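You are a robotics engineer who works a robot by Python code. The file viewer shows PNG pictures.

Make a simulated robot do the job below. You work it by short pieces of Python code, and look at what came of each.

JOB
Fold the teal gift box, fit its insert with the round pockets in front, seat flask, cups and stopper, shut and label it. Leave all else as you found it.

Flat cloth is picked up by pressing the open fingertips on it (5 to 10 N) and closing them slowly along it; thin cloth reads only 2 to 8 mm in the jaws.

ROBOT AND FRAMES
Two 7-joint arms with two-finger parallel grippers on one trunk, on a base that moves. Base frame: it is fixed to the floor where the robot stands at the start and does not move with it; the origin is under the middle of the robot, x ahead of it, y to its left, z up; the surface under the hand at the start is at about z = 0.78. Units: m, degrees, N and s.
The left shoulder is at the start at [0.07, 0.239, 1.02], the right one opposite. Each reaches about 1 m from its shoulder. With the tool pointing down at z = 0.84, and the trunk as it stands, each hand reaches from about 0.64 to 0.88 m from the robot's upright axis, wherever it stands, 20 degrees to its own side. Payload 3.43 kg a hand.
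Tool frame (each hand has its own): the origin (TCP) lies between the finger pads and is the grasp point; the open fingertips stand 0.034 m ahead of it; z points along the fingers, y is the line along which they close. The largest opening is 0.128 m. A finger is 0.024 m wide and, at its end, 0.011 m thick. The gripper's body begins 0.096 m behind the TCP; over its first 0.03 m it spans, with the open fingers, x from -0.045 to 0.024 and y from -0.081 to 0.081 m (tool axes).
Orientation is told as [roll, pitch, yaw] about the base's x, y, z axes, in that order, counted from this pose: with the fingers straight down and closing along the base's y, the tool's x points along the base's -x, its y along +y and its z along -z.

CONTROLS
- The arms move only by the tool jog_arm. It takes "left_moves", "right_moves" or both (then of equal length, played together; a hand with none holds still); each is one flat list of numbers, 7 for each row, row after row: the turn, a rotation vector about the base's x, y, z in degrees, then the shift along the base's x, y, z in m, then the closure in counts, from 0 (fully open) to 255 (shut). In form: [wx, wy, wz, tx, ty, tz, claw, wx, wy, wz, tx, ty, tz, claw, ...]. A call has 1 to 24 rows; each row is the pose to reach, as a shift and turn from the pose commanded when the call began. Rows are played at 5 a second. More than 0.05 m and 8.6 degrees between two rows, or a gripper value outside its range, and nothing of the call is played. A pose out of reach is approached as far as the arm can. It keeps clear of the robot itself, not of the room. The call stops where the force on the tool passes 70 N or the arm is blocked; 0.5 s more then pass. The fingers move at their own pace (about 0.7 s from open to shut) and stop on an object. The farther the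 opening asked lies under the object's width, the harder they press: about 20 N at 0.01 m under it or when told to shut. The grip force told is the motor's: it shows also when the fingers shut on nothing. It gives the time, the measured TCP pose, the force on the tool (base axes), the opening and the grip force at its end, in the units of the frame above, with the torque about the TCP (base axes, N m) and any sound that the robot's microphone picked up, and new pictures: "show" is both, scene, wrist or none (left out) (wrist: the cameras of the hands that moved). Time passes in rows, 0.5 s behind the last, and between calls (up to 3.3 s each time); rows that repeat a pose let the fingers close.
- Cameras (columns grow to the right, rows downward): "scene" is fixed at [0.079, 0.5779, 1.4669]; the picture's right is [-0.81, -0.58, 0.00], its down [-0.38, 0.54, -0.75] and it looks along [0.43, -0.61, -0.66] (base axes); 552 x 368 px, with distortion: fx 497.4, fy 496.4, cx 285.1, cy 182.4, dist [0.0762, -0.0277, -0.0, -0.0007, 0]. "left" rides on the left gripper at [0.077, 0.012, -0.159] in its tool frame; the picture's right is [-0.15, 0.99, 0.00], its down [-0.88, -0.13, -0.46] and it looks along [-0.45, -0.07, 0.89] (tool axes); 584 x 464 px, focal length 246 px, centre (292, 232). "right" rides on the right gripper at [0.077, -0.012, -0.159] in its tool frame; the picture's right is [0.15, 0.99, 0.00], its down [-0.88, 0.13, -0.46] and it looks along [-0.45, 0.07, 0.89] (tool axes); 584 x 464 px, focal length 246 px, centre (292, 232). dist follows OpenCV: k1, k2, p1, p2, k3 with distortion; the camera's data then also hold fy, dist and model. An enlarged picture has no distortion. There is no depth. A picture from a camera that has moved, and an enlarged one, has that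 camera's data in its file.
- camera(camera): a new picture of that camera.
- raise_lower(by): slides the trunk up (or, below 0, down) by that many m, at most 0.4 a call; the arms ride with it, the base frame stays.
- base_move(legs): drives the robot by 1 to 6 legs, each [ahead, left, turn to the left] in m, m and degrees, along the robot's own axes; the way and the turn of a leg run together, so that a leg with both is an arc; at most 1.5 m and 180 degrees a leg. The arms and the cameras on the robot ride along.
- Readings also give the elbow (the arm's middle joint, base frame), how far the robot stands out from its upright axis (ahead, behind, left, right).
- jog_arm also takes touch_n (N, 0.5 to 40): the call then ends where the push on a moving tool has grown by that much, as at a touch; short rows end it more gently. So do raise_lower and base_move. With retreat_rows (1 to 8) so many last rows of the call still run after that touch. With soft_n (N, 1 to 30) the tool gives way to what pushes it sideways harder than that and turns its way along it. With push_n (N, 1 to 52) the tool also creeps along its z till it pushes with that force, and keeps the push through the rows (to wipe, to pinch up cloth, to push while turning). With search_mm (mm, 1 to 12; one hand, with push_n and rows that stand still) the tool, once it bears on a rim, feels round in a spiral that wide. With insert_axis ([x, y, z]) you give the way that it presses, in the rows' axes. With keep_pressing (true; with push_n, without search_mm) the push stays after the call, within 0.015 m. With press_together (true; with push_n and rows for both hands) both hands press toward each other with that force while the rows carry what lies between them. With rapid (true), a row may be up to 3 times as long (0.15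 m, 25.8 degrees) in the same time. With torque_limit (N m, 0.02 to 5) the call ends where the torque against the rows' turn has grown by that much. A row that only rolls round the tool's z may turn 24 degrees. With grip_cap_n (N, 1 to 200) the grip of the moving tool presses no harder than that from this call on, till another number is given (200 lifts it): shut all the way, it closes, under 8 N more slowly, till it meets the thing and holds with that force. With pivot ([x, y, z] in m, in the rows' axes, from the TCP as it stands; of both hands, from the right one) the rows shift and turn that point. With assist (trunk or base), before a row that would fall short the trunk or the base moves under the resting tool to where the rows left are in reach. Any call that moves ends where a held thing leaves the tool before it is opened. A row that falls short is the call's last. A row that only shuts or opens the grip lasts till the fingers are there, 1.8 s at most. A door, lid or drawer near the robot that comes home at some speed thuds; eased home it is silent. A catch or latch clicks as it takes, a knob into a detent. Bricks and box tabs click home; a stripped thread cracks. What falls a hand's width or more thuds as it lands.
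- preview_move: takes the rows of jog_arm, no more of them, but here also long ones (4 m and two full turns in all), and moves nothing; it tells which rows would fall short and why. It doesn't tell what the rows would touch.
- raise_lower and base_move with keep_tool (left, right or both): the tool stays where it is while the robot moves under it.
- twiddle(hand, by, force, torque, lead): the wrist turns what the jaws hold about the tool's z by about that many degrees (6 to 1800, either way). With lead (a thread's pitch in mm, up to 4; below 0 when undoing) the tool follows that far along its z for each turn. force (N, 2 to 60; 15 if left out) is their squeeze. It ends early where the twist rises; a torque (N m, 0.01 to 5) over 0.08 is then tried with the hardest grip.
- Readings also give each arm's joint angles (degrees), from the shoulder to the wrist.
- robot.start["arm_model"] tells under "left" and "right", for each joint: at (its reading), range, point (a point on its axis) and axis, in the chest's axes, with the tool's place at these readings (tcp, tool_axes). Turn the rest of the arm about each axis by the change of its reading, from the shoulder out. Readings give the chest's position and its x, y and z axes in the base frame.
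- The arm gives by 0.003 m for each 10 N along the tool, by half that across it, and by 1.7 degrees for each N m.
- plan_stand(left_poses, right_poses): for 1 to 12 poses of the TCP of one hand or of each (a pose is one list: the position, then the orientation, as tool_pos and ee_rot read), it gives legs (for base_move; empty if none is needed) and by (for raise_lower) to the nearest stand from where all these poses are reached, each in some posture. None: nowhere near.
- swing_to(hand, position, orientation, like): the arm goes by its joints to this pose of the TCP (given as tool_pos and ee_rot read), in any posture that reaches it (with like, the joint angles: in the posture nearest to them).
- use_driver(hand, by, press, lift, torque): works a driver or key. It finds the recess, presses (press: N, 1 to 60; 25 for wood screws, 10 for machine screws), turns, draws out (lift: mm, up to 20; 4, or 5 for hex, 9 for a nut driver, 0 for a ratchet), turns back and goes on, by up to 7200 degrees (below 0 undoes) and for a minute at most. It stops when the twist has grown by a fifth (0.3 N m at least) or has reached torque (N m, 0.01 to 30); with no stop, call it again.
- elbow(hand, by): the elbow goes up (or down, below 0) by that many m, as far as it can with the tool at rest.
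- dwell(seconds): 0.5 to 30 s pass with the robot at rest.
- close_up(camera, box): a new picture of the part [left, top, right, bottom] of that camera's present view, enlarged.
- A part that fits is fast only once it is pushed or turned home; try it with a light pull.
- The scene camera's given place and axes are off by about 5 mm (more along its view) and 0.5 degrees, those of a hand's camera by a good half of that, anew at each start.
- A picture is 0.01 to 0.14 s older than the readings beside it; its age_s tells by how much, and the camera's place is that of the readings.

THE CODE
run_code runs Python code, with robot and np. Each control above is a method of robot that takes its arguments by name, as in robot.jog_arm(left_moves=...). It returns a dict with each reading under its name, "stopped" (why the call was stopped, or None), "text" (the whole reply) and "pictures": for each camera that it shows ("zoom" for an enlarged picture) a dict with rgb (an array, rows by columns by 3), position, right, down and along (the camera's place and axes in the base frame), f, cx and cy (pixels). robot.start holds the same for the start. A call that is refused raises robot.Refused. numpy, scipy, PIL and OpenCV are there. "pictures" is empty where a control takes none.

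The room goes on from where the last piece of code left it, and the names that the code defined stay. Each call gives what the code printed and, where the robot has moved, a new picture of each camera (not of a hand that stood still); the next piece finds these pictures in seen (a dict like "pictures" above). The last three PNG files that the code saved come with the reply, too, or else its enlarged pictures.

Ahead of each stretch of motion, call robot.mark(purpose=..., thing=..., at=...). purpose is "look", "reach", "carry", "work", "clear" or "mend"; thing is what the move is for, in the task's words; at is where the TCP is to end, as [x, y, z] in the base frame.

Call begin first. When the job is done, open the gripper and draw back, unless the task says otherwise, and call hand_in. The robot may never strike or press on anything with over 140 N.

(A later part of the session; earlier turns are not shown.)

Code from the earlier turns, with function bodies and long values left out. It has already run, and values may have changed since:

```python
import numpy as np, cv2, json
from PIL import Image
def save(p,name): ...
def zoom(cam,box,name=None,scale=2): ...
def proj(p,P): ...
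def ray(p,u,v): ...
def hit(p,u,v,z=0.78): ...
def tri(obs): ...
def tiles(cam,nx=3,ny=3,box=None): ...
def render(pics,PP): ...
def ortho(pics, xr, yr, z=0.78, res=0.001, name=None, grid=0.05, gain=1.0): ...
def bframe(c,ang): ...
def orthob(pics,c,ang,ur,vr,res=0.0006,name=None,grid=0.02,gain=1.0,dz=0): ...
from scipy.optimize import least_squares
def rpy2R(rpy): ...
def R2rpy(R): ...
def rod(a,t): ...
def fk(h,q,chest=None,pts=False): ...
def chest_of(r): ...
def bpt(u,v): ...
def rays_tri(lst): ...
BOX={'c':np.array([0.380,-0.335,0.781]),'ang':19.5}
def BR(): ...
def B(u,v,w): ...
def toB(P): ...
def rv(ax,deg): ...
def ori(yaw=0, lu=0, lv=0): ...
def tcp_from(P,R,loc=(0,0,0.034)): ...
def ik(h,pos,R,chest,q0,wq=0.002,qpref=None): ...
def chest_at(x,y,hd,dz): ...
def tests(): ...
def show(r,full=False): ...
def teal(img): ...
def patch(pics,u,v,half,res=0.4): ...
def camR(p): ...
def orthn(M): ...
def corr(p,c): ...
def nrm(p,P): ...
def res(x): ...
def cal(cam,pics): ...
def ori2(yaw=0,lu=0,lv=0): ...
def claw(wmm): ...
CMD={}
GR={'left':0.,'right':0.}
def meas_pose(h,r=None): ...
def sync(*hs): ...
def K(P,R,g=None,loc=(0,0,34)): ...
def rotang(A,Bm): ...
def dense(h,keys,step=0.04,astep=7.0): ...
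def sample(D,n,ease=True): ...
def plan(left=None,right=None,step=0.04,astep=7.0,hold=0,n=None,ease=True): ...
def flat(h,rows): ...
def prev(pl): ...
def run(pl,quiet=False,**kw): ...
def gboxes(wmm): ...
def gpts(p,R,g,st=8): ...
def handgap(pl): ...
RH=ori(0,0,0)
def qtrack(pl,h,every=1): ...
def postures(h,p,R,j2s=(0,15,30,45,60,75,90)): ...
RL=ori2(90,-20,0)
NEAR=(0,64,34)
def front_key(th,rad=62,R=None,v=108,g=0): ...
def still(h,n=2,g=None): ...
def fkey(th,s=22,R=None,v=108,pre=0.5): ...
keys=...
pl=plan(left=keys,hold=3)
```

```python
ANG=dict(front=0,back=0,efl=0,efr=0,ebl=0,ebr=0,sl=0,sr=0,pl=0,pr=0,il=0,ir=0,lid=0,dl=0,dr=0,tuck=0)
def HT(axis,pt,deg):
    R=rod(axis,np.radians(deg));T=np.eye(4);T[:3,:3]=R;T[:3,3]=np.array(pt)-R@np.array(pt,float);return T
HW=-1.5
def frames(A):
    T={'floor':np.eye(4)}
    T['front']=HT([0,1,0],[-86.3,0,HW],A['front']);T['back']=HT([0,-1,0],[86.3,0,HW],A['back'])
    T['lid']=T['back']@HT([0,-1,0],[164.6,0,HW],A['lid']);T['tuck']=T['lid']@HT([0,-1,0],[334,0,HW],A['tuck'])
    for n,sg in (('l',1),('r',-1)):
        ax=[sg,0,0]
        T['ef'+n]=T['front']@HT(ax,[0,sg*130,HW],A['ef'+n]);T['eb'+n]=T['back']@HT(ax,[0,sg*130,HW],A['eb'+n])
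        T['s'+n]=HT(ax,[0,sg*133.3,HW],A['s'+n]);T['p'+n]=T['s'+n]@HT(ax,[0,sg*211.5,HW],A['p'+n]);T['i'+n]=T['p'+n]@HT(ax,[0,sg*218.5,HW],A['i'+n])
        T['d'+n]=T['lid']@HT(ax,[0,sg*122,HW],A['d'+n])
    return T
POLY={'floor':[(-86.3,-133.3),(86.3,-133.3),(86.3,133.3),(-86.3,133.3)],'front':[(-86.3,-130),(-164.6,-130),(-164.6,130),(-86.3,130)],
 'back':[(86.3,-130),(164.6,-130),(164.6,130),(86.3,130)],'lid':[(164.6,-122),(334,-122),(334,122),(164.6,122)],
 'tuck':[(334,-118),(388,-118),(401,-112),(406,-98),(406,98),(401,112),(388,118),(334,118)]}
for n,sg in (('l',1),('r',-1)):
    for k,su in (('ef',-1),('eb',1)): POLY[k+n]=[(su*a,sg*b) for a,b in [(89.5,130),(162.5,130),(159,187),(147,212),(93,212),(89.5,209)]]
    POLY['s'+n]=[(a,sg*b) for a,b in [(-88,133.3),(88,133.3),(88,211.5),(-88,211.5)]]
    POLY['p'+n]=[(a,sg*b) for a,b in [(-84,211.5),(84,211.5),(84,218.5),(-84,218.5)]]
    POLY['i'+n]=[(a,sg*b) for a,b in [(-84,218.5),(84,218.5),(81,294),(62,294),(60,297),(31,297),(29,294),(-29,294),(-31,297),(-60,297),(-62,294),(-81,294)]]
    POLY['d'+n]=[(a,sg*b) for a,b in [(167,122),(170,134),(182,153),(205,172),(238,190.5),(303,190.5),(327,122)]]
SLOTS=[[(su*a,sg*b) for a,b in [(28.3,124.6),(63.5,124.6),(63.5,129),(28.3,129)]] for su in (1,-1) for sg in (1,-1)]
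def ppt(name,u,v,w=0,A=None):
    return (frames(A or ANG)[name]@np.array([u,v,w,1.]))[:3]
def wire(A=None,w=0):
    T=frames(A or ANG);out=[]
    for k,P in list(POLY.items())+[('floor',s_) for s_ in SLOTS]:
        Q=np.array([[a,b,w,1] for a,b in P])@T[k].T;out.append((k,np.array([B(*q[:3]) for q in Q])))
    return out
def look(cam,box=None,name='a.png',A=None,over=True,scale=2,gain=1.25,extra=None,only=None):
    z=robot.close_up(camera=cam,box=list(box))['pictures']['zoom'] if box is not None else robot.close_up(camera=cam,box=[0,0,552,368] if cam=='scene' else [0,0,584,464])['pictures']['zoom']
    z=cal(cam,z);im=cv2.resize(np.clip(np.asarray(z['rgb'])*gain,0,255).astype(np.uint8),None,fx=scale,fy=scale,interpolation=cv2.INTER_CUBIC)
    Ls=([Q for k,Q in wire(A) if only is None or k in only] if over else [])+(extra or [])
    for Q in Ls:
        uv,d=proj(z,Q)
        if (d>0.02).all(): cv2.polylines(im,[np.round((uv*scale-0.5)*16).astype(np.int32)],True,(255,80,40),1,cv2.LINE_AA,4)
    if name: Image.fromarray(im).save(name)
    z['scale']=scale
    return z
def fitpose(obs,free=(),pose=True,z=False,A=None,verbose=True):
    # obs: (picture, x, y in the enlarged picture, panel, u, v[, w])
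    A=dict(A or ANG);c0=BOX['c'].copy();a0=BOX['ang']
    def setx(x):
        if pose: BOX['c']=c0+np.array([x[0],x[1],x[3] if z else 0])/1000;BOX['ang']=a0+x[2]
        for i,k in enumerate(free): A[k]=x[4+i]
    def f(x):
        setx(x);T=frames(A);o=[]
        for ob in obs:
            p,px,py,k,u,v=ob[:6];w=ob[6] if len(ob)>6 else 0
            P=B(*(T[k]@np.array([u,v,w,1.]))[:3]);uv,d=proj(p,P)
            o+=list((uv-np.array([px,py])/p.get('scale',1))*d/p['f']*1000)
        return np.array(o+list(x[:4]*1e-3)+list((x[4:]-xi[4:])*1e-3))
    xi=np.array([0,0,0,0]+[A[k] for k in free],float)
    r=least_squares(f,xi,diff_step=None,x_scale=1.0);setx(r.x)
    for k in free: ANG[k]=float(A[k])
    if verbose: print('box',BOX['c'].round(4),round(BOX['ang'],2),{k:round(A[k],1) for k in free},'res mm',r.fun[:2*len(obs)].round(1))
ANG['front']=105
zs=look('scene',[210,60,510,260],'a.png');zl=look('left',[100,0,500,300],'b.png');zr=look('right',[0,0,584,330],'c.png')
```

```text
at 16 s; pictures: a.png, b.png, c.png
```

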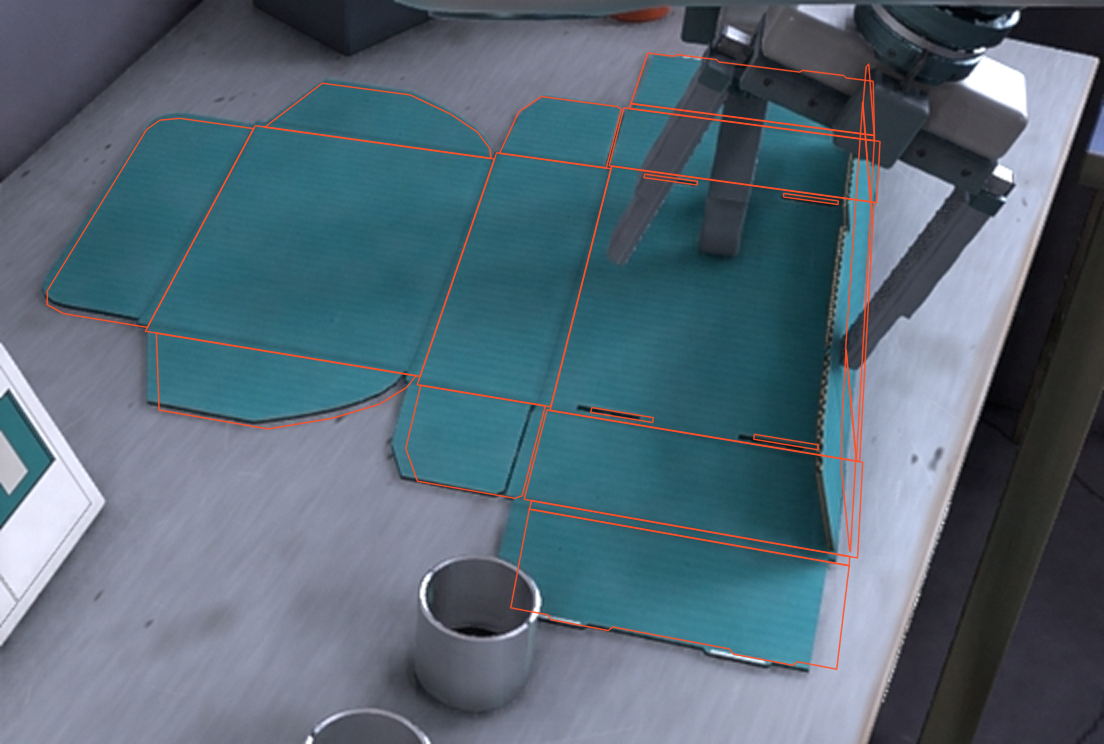

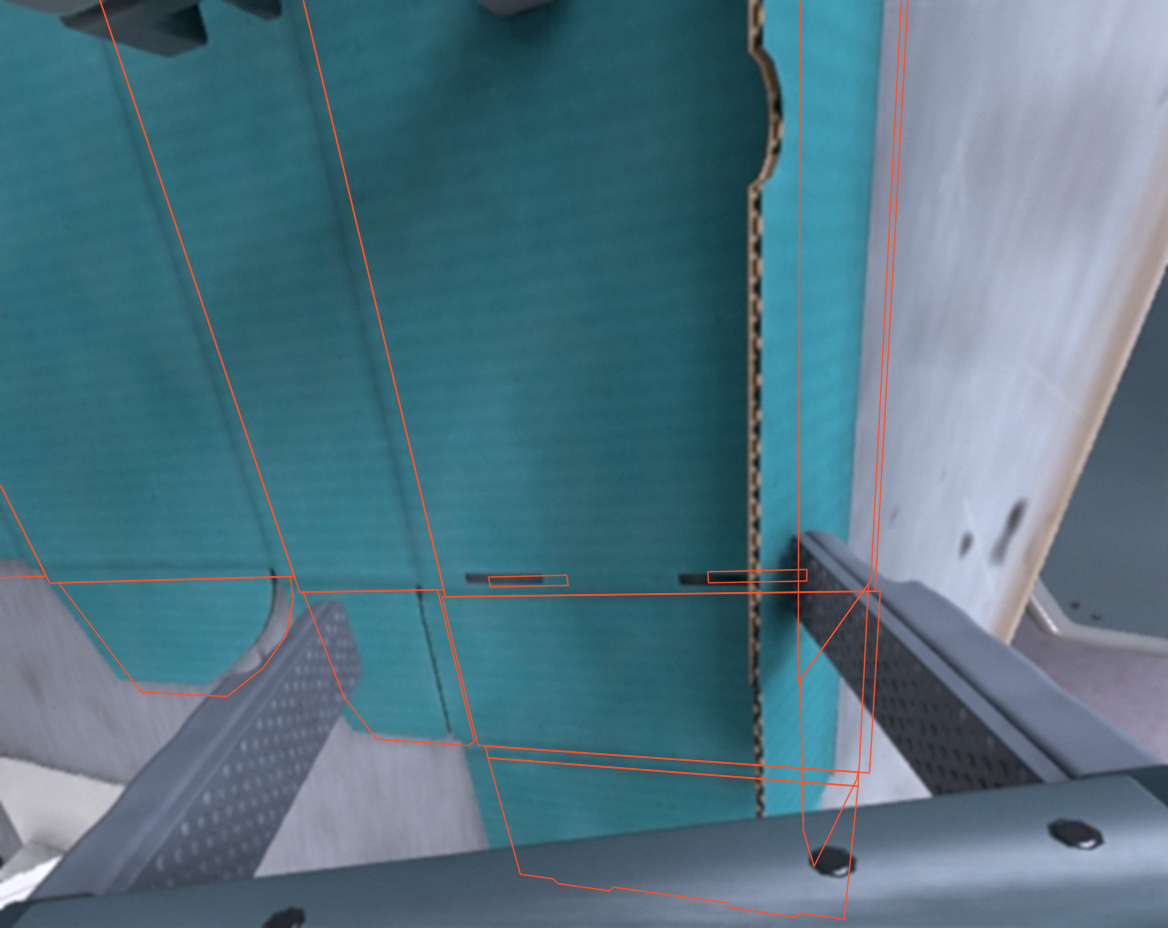

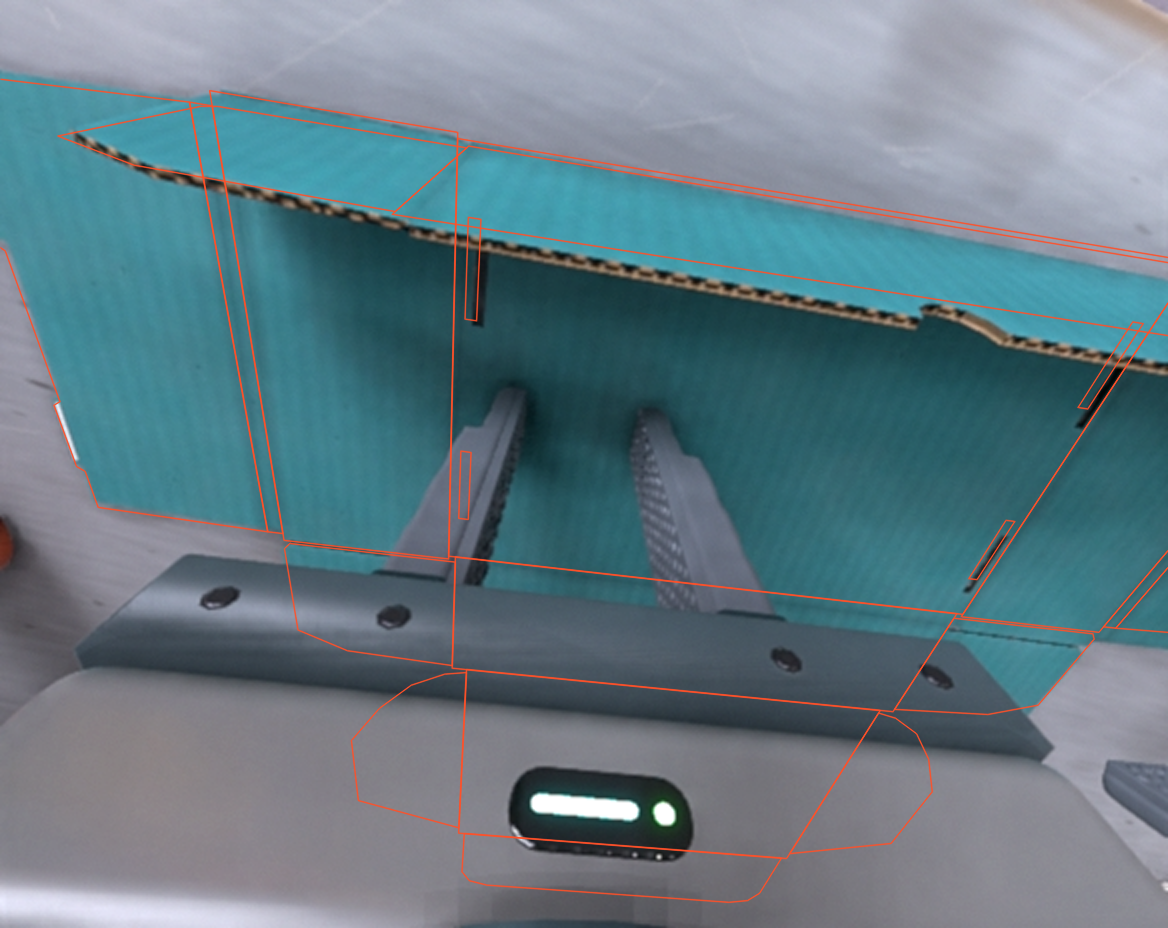

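```python
obs=[(zl,466,578,'floor',63.5,126.8),(zl,543,579,'floor',28.3,126.8),(zl,679,579,'floor',-28.3,126.8),(zr,477,325,'floor',-28.3,-126.8),(zr,1080,427,'floor',-28.3,126.8),(zr,967,591,'floor',63.5,126.8),
     (zs,578,407,'floor',63.5,126.8),(zs,739,437,'floor',-28.3,126.8),(zs,808,668,'il',-81,294),(zs,148,402,'dl',303,190.5),(zs,322,81,'dr',303,-190.5),
     (zl,749,186,'front',-164.6,10.5),(zl,749,50,'front',-164.6,-10.5),(zr,918,328,'front',-164.6,-10.5),(zr,1000,344,'front',-164.6,10.5)]
fitpose(obs,free=['front'])
```

```text
box [ 0.3847 -0.3324  0.7824] 18.23 {'front': np.float64(106.5)} res mm [ 2.   1.6  1.8  1.2  2.3  1.3 -0.5  1.2 -2.3  0.5 -1.7  0.8 -1.2  0.
 -0.6 -0.4  0.8  0.3 -1.5 -0.8  0.5 -1.5  2.   0.5  2.   1.8 -1.6  0.6
 -1.9  0.2]
at 16 s; pictures: none, as the robot has not moved
```

```python
sync('left');RL=ori2(90,-20,0)
keys=[fkey(t,v=104)+(0.012,) for t in (116,125)]
p1=plan(left=keys,hold=1)
pl={'left':p1['left']+[fkey(t,v=104) for t in (115,102,88,76,68,68)]}
print(handgap(pl))
robot.mark(purpose='work',thing='teal gift box: set the front crease',at=list(pl['left'][-1][0]))
r=run(pl)
zl=look('left',[100,0,500,300],'b.png')
```

```text
[42, 40, 40, 42, 43, 44, 48, 52, 52]
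t 18.0 stopped: None
  left tcp [0.2949, -0.2498, 0.8866] rot [-20.7, 0.0, 108.5] tipB [-47.4 106.6  72.4] F_B [-0.3 -0.4  0.4] w 0.1279 g 0.0 q [82, 10, -115, 133, -128, 93, 50]
  right tcp [0.4133, -0.4074, 0.8173] rot [0.0, -0.4, 19.3] tipB [  3.9 -80.2   0.9] F_B [ 2.7 -0.1 17.4] w 0.0454 g 0.1 q [54, 37, -78, 114, -121, 91, -116]
  > left joints allow a turn about the tool's z of: [250.0, -140.0]
at 18 s; pictures: scene, left, b.png
```

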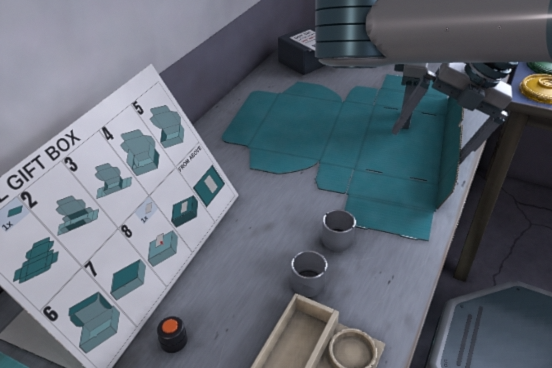

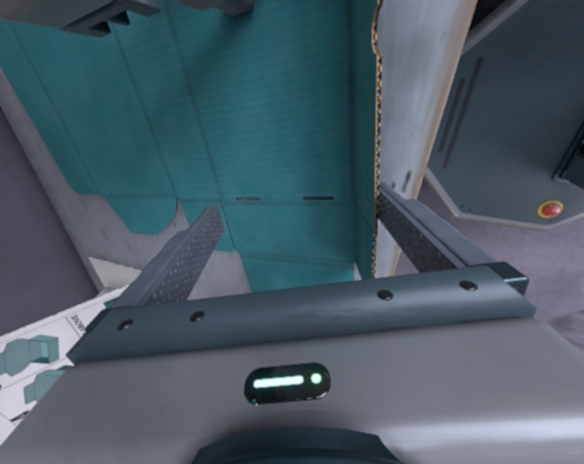

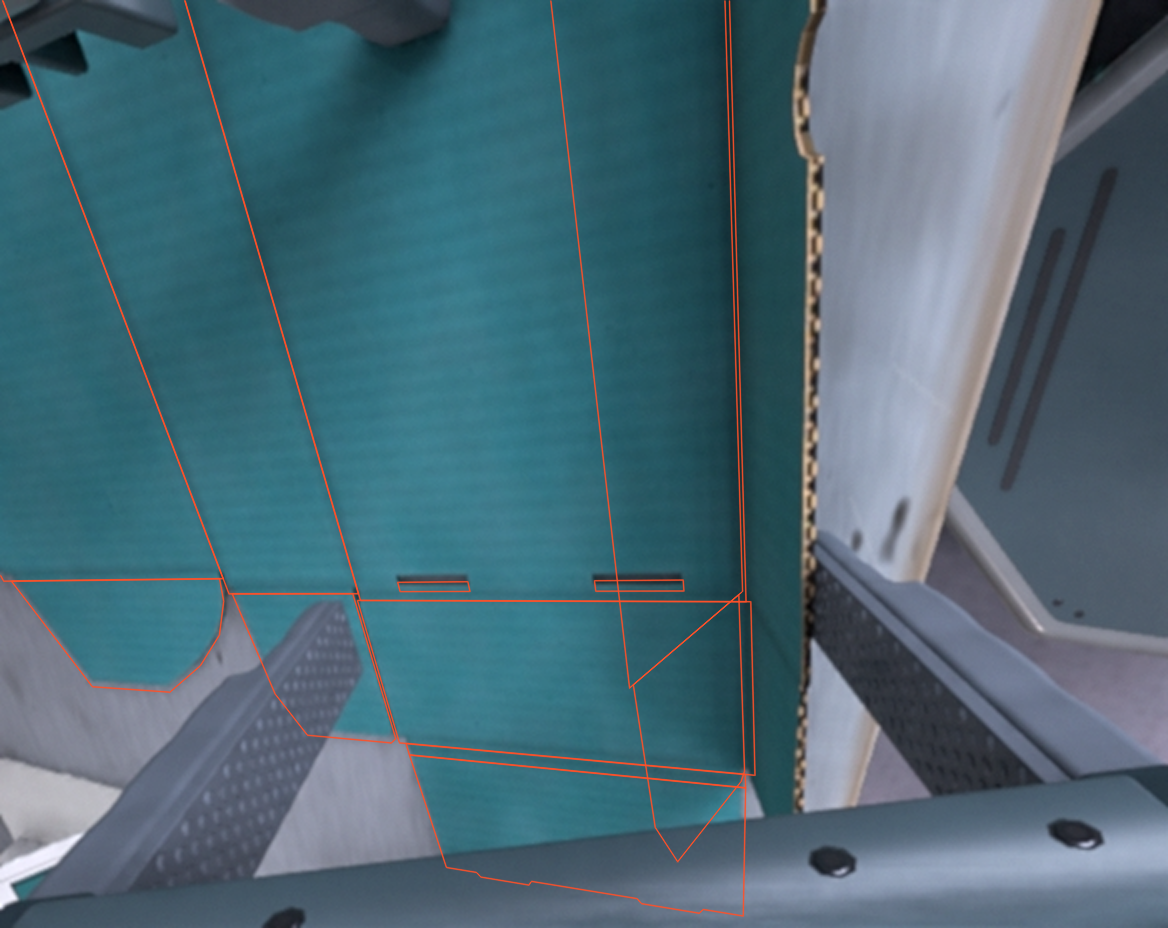

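```python
ANG['front']=75
zs=look('scene',[380,70,530,230],'a.png');zr=look('right',[0,0,584,330],'c.png')
fitpose([(zl,808,160,'front',-164.6,10.5)],free=['front'],pose=False)
zl=look('left',[300,120,460,280],'b.png')
```

```text
box [ 0.3847 -0.3324  0.7824] 18.23 {'front': np.float64(70.3)} res mm [0.2 1.2]
at 18 s; pictures: a.png, c.png, b.png
```

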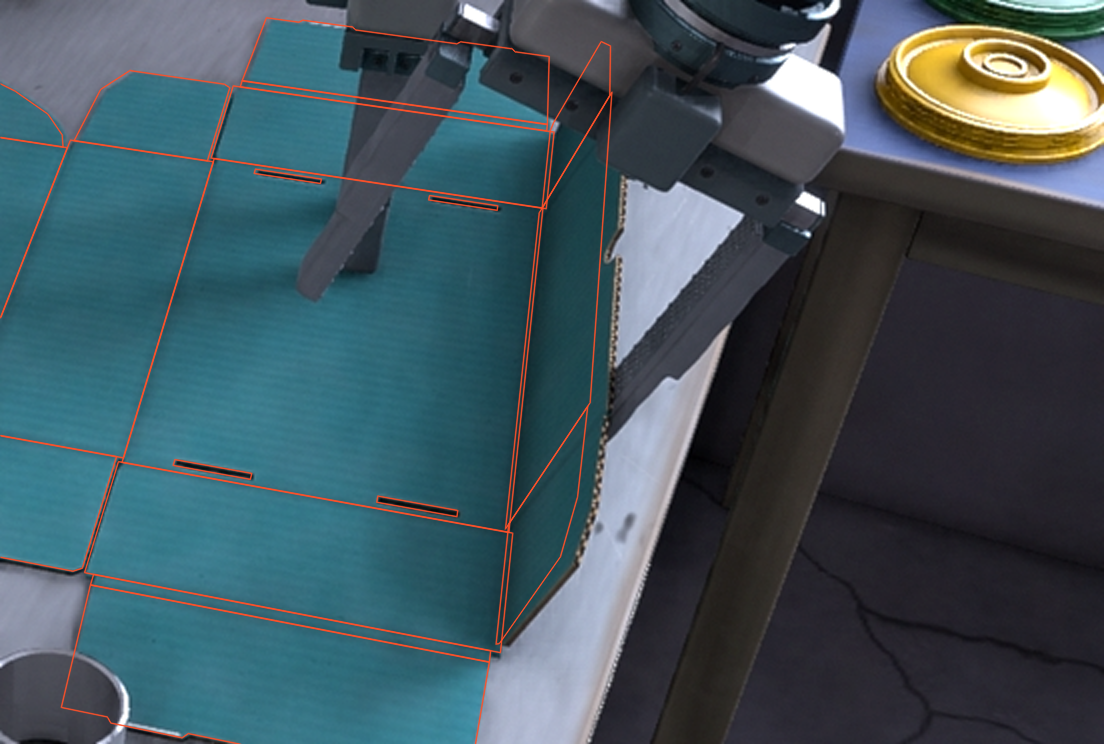

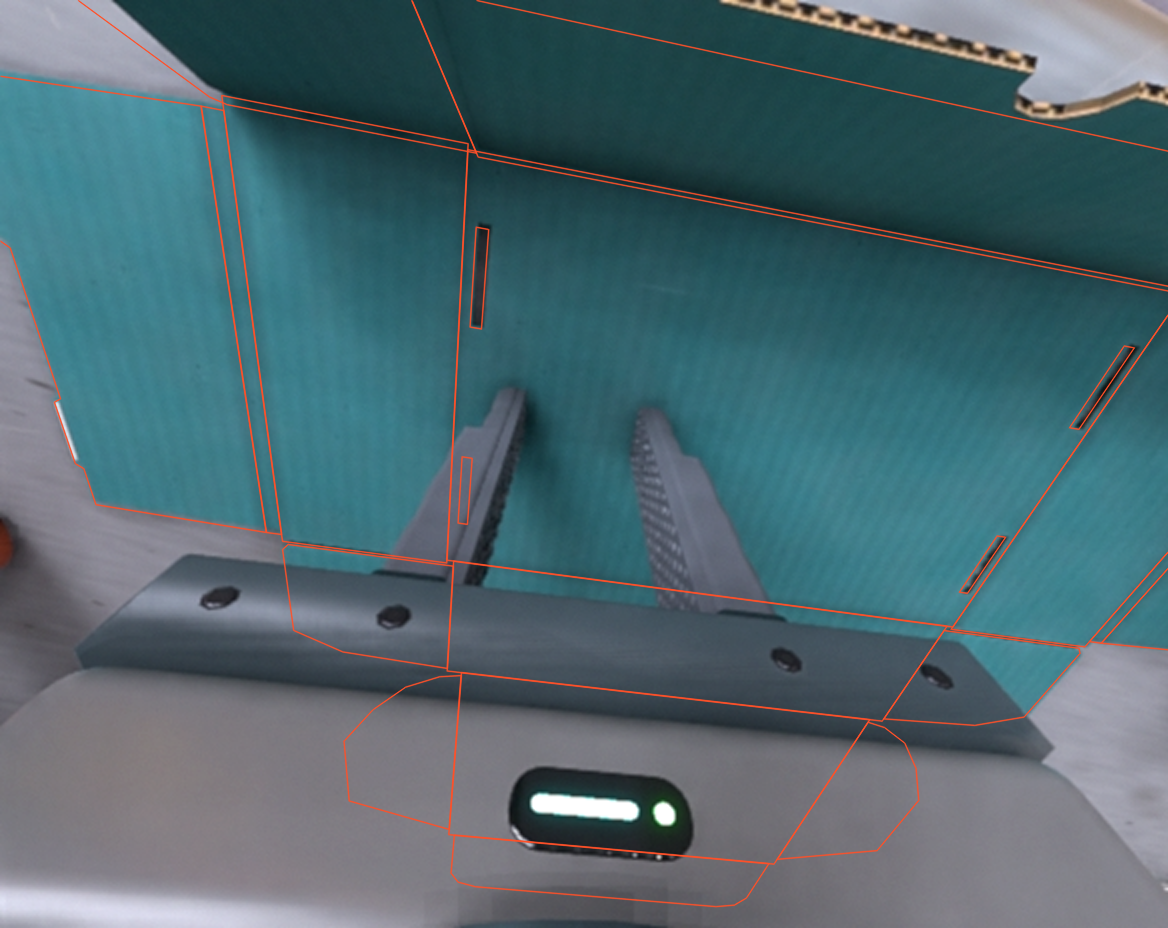

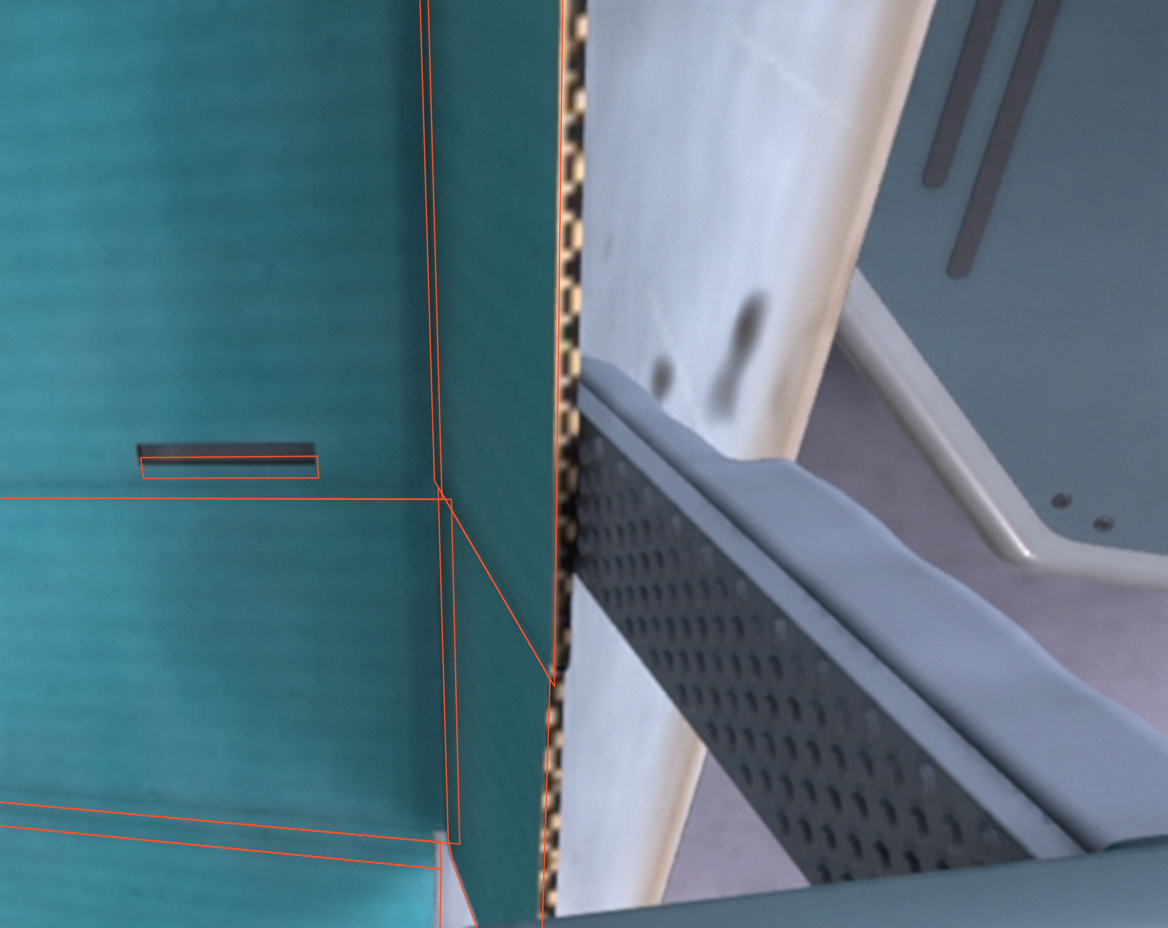

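```python
sync('left')
keys=[fkey(t,v=104)+(0.014,) for t in (80,95,110,125,140,152)]
pl=plan(left=keys,hold=4)
print(handgap(pl))
robot.mark(purpose='work',thing='teal gift box: set the front crease',at=list(pl['left'][-1][0]))
r=run(pl)
ANG['front']=150
zl=look('left',[100,0,500,300],'b.png');zr=look('right',[0,0,584,330],'c.png')
```

```text
[49, 44, 43, 42, 41, 31, 23, 19, 19, 19, 19, 19]
t 20.5 stopped: None
  left tcp [0.361, -0.2307, 0.8678] rot [-18.2, -0.1, 107.7] tipB [ 19.9 104.   53.1] F_B [-6.7  2.8 11.8] w 0.1279 g 0.0 q [83, 15, -115, 124, -126, 83, 36]
  right tcp [0.4133, -0.4074, 0.8173] rot [-0.1, -0.5, 19.3] tipB [  4.  -80.2   0.9] F_B [ 2.7 -0.2 17.9] w 0.0454 g 0.0 q [54, 37, -78, 114, -121, 91, -117]
  > left joints allow a turn about the tool's z of: [230.0, -170.0]
at 21 s; pictures: scene, left, b.png, c.png
```

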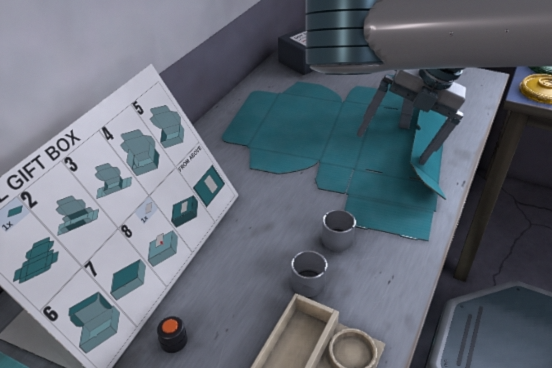

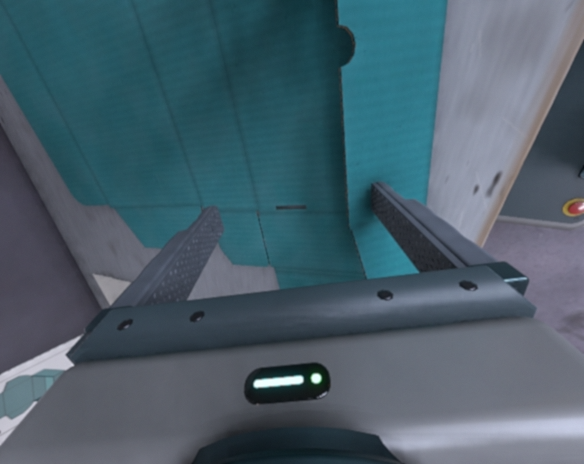

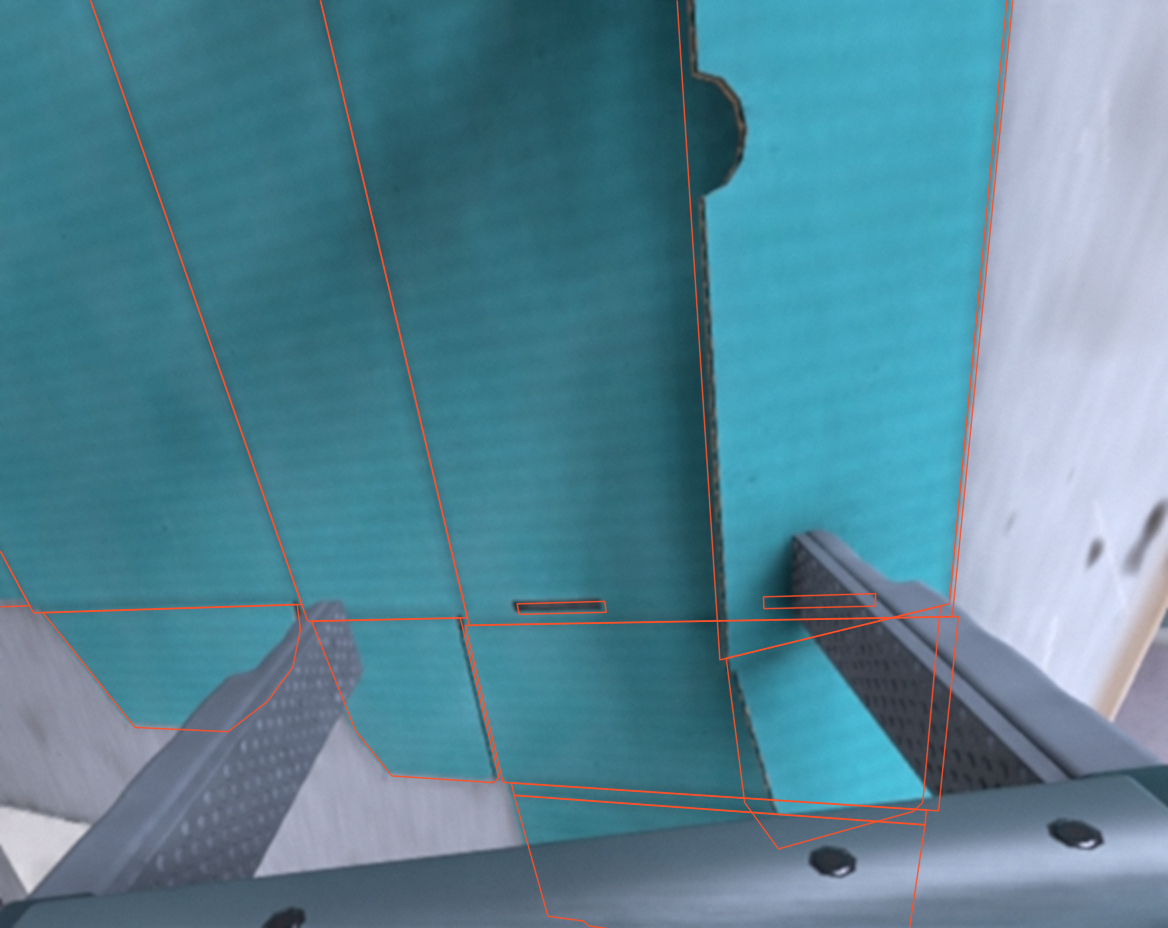

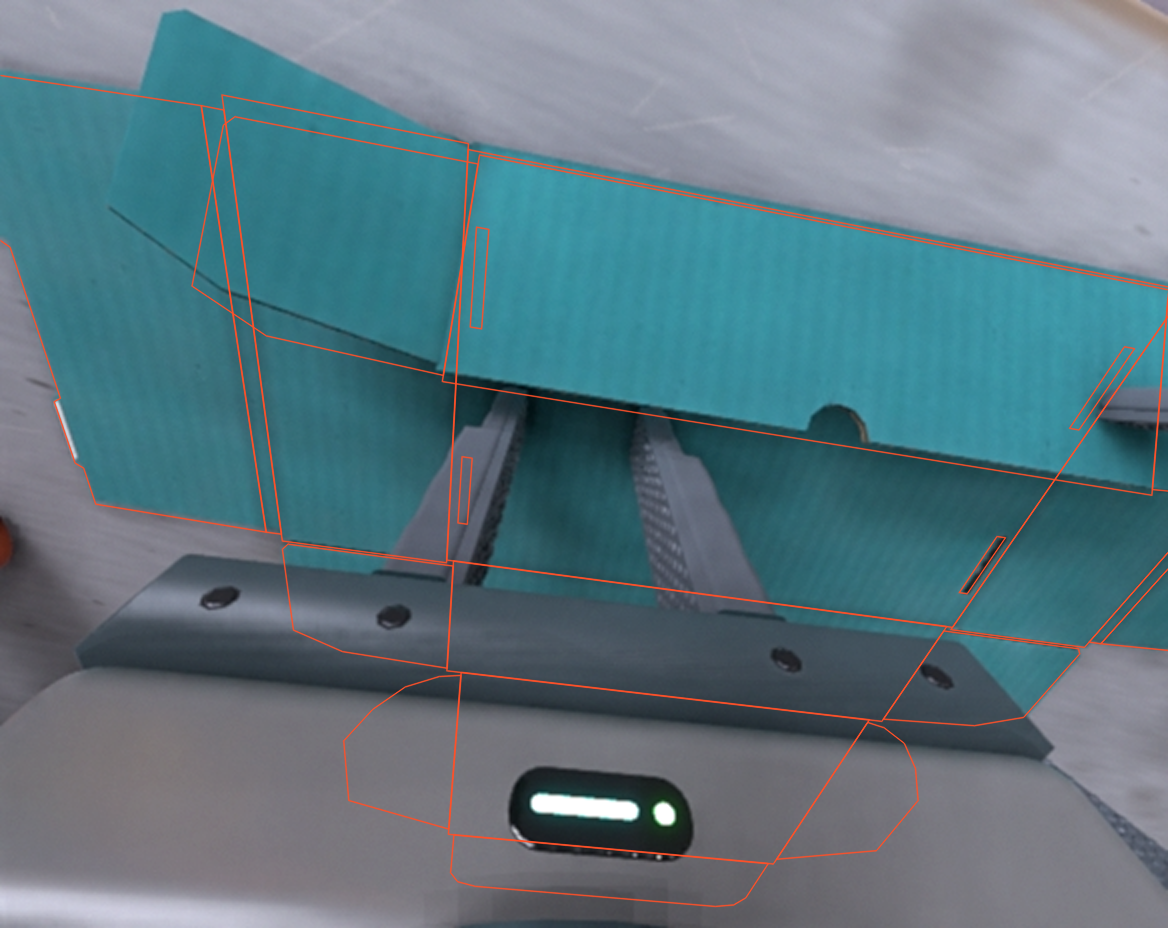

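```python
pl={'left':[fkey(t,v=104) for t in (140,125,110,96,84,74,68)]+[fkey(58,v=104,s=18)]*2}
print(handgap(pl))
robot.mark(purpose='work',thing='teal gift box: let the front wall come back',at=list(pl['left'][-1][0]))
r=run(pl)
ANG['front']=85
zl=look('left',[100,0,500,300],'b.png');zr=look('right',[0,0,584,330],'c.png');zs=look('scene',[380,70,530,230],'a.png')
```

```text
[29, 40, 42, 43, 45, 49, 52, 56, 56]
t 23.2 stopped: None
  left tcp [0.2808, -0.2576, 0.885] rot [-20.1, -0.1, 107.8] tipB [-63.6 103.5  70.7] F_B [ 0.5 -0.5 -0.5] w 0.1279 g 0.0 q [81, 8, -114, 134, -128, 94, 51]
  right tcp [0.4133, -0.4073, 0.8173] rot [-0.1, -0.4, 19.3] tipB [  4.  -80.1   0.9] F_B [ 2.3 -0.  19.1] w 0.0454 g 0.2 q [54, 37, -78, 114, -121, 91, -117]
  > left joints allow a turn about the tool's z of: [180.0, -140.0]
at 23 s; pictures: scene, left, b.png, c.png, a.png
```

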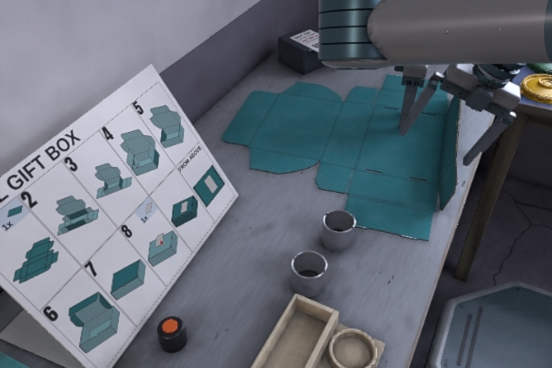

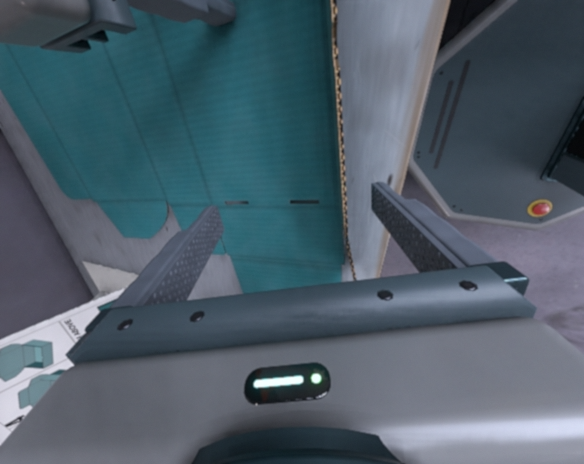

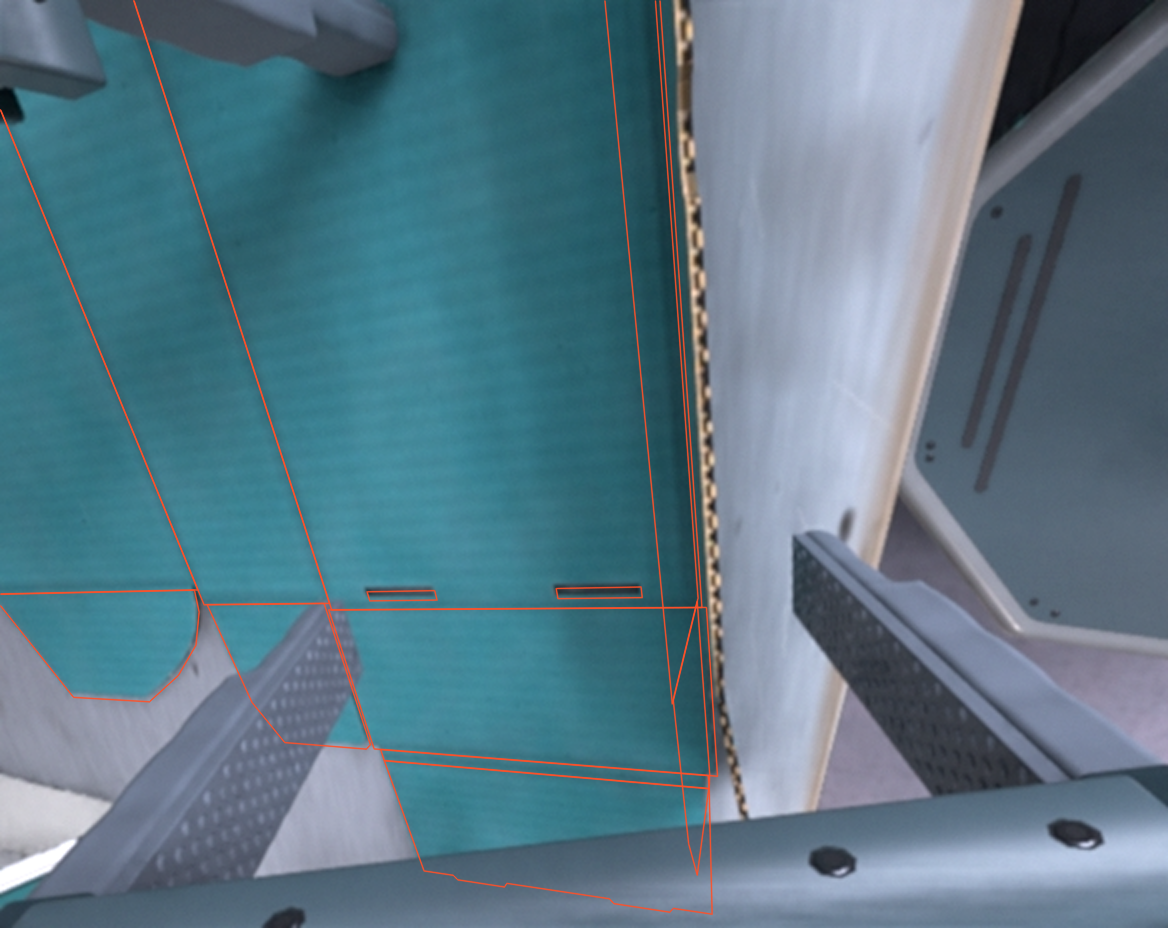

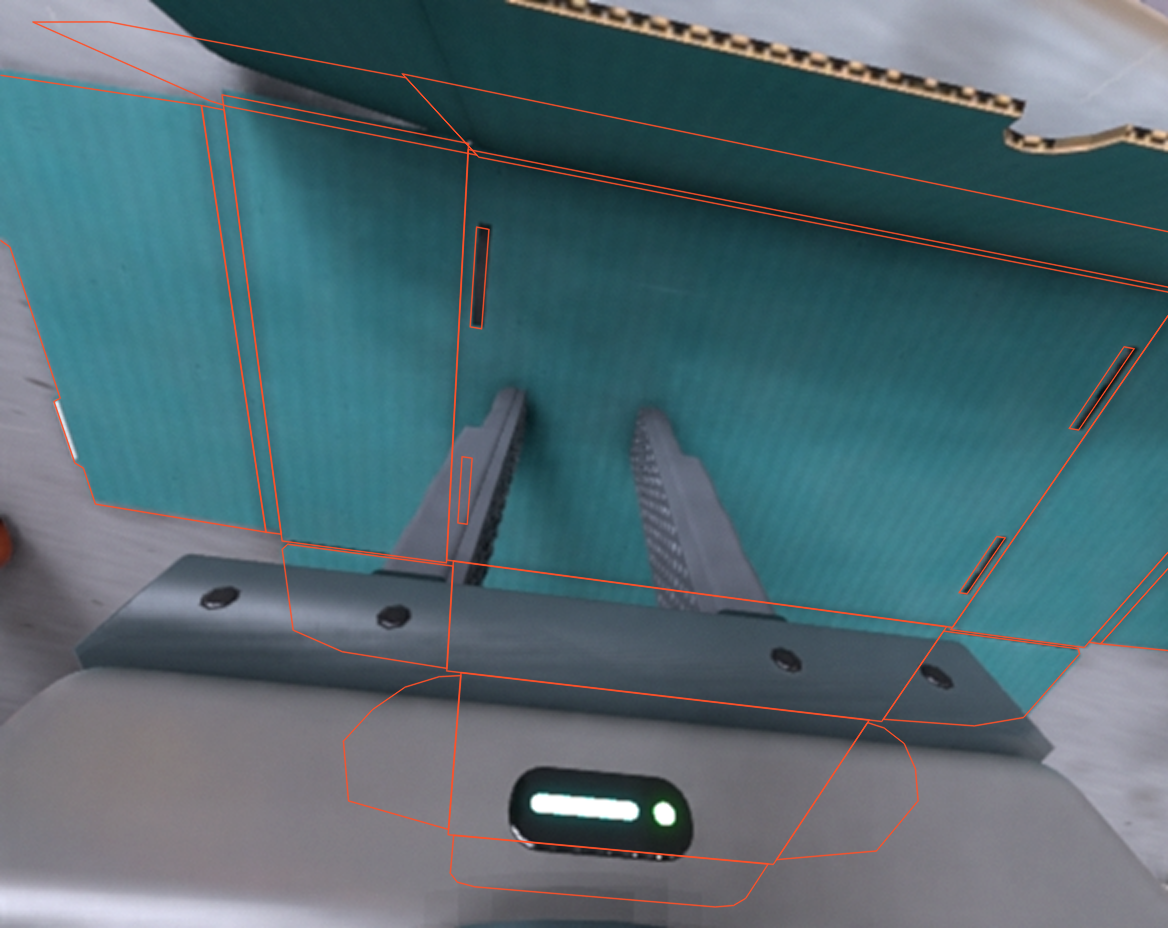

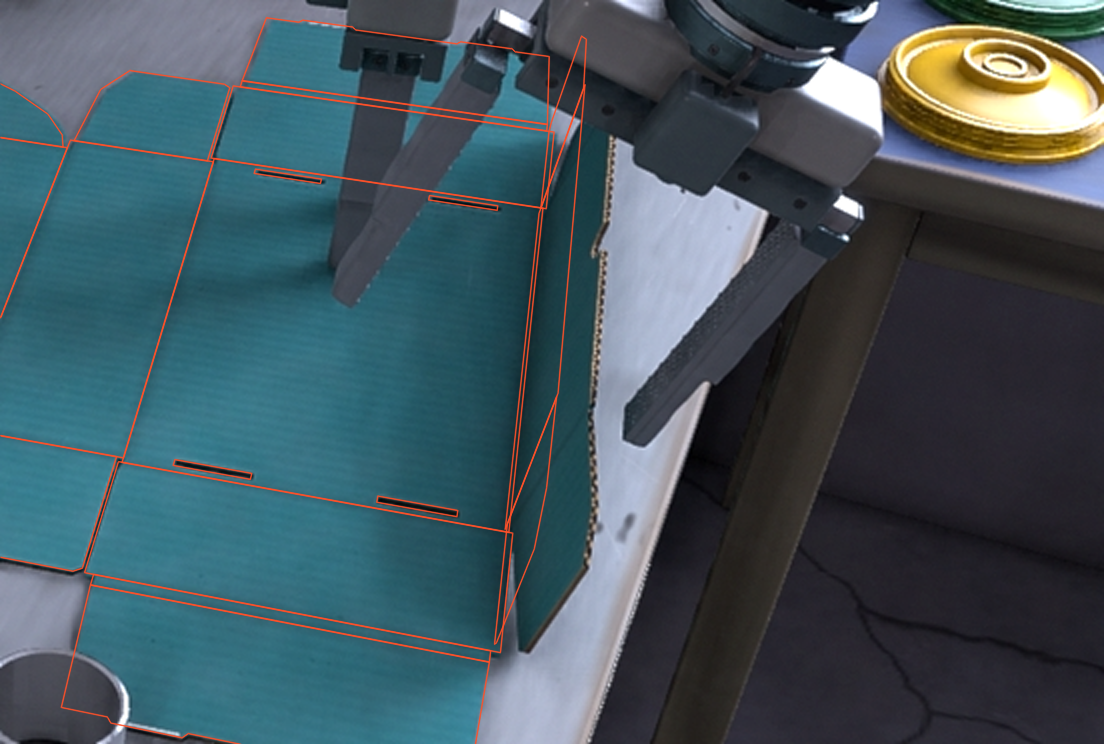

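```python
ANG['front']=76
fitpose([(zl,690,185,'front',-164.6,10.5),(zr,1019,114,'front',-164.6,-10.5),(zs,600,254,'front',-164.6,10.5),(zs,585,567,'efl',-147,212),(zs,524,650,'efl',-93,212),(zr,232,61,'efr',-89.5,-209)],free=['front','efl','efr'],pose=False)
ANG2=dict(ANG);ANG2['front']=146
# ear angle in the over-bent state, from the earlier right picture
fitpose([(zr,108,207,'efr',-147,-212,-3),(zr,163,14,'efr',-93,-212,-3),(zr,438,369,'front',-164.6,-130,-3),(zr,808,429,'front',-164.6,-10.5,-3)],free=['front','efr'],pose=False,A=ANG2)
```

```text
box [ 0.3847 -0.3324  0.7824] 18.23 {'front': np.float64(74.5), 'efl': np.float64(-7.2), 'efr': np.float64(-8.9)} res mm [ 0.9  3.7 -0.5  0.1  1.1 -3.2  0.3 -0.3 -0.5  0.9 -0.4 -0.1]
box [ 0.3847 -0.3324  0.7824] 18.23 {'front': np.float64(144.0), 'efr': np.float64(-23.0)} res mm [-1.1 -0.4  0.6  0.5 -0.8  0.9 -0.7  0.9]
at 23 s; pictures: none, as the robot has not moved
```

```python
ANG.update(front=74.5,efl=-7.2,efr=-8.9)
from matplotlib.path import Path as MPath
def finger_pts(wmm,side,st=2.0,zmin=-96):
    a=wmm/2;o=[]
    for z in np.arange(34,zmin,-st):
        t=11 if z>-6 else 16
        for x in np.linspace(-12,12,7):
            for y in (0,t*0.5,t): o.append((x,side*(a+y),z))
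    return np.array(o)
def touch_key(panel,A,pt,R,wmm,side,face=-3,loc=None,extra=0.0):
    # put the finger against the panel's outer face (face=-3) or inner face (face=0) near pt=(u,v) of the flat blank
    T=frames(A)[panel];F=finger_pts(wmm,side) if side else np.vstack([finger_pts(wmm,1),finger_pts(wmm,-1)])
    loc=np.array(loc if loc is not None else (0,side*(wmm/2+5),34),float)
    sgn=-1 if face<0 else 1
    P=(T@np.array([pt[0],pt[1],face,1.]))[:3];RB=BR().T@R
    Q=(P+(F-loc)@RB.T-T[:3,3])@T[:3,:3]
    ins=MPath(POLY[panel]).contains_points(Q[:,:2],radius=0)
    d=np.max((face-Q[ins,2])*sgn) if ins.any() else 0
    P=P+T[:3,2]*sgn*(d-extra)
    return K(B(*P),R,claw(wmm),loc=loc)
def panel_pts(A,names=None,st=4.0):
    T=frames(A);out={}
    for k,P in POLY.items():
        if names is not None and k not in names: continue
        P=np.array(P,float);g=np.stack(np.meshgrid(np.arange(P[:,0].min(),P[:,0].max(),st),np.arange(P[:,1].min(),P[:,1].max(),st)),-1).reshape(-1,2)
        g=g[MPath(P).contains_points(g)]
        e=np.vstack([np.linspace(P[i],P[(i+1)%len(P)],max(2,int(np.linalg.norm(P[i]-P[(i+1)%len(P)])/2))) for i in range(len(P))])
        g=np.vstack([g,e]);Q=np.c_[g,np.full(len(g),-1.5),np.ones(len(g))]@T[k].T
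        out[k]=Q[:,:3]
    return out
def gdist(row,Q):
    # signed distance (mm) from the gripper's boxes to box-frame points
    p,R,g=row[:3];L=((BOX['c']+Q@BR().T/1000)-p)@R*1000;best=1e9
    for bx in gboxes(128*(1-g/255)):
        lo=np.array([b[0] for b in bx]);hi=np.array([b[1] for b in bx]);d=np.maximum(lo-L,L-hi)
        best=min(best,(np.linalg.norm(np.maximum(d,0),axis=1)+np.minimum(d.max(1),0)).min())
    return best
def cardgap(rows,A=None,skip=(),lim=12):
    PP=panel_pts(A or ANG)
    for i,row in enumerate(rows):
        o={k:round(gdist(row,Q)-1.5) for k,Q in PP.items() if k not in skip};o={k:v for k,v in o.items() if v<lim}
        if o: print('  row',i,o)
sync('left')
def earkey(e,yaw,lu,wmm,b=60,a=32,lv=0):
    A=dict(ANG);A['efl']=e
    return touch_key('efl',A,(-86.3-a,130+b),ori2(yaw,lu,lv),wmm,1)
k0=earkey(-14,90,-15,110,a=40)
keys=[k0+(0.03,)]+[earkey(*x)+(0.018,) for x in [(5,85,-15,100),(25,72,-13,88),(45,57,-10,76),(65,42,-6,64),(85,28,-2,54),(105,16,0,50),(125,8,2,50),(143,3,3,50),(158,0,3,50)]]
pl=plan(left=keys,hold=1);prev(pl);print(handgap(pl));cardgap(pl['left'],skip=('efl',))
for p,R,g in pl['left']: print(toB(p+R@np.array([0,(128*(1-g/255))/2+5,34])/1000).round(),end=' ')
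Image.new('RGB',(8,8)).save('a.png')
```

```text
Traceback (most recent call last):
  File "code33", line 3, in <module>
    from matplotlib.path import Path as MPath
ModuleNotFoundError: No module named 'matplotlib'
at 23 s; pictures: none, as the robot has not moved
```

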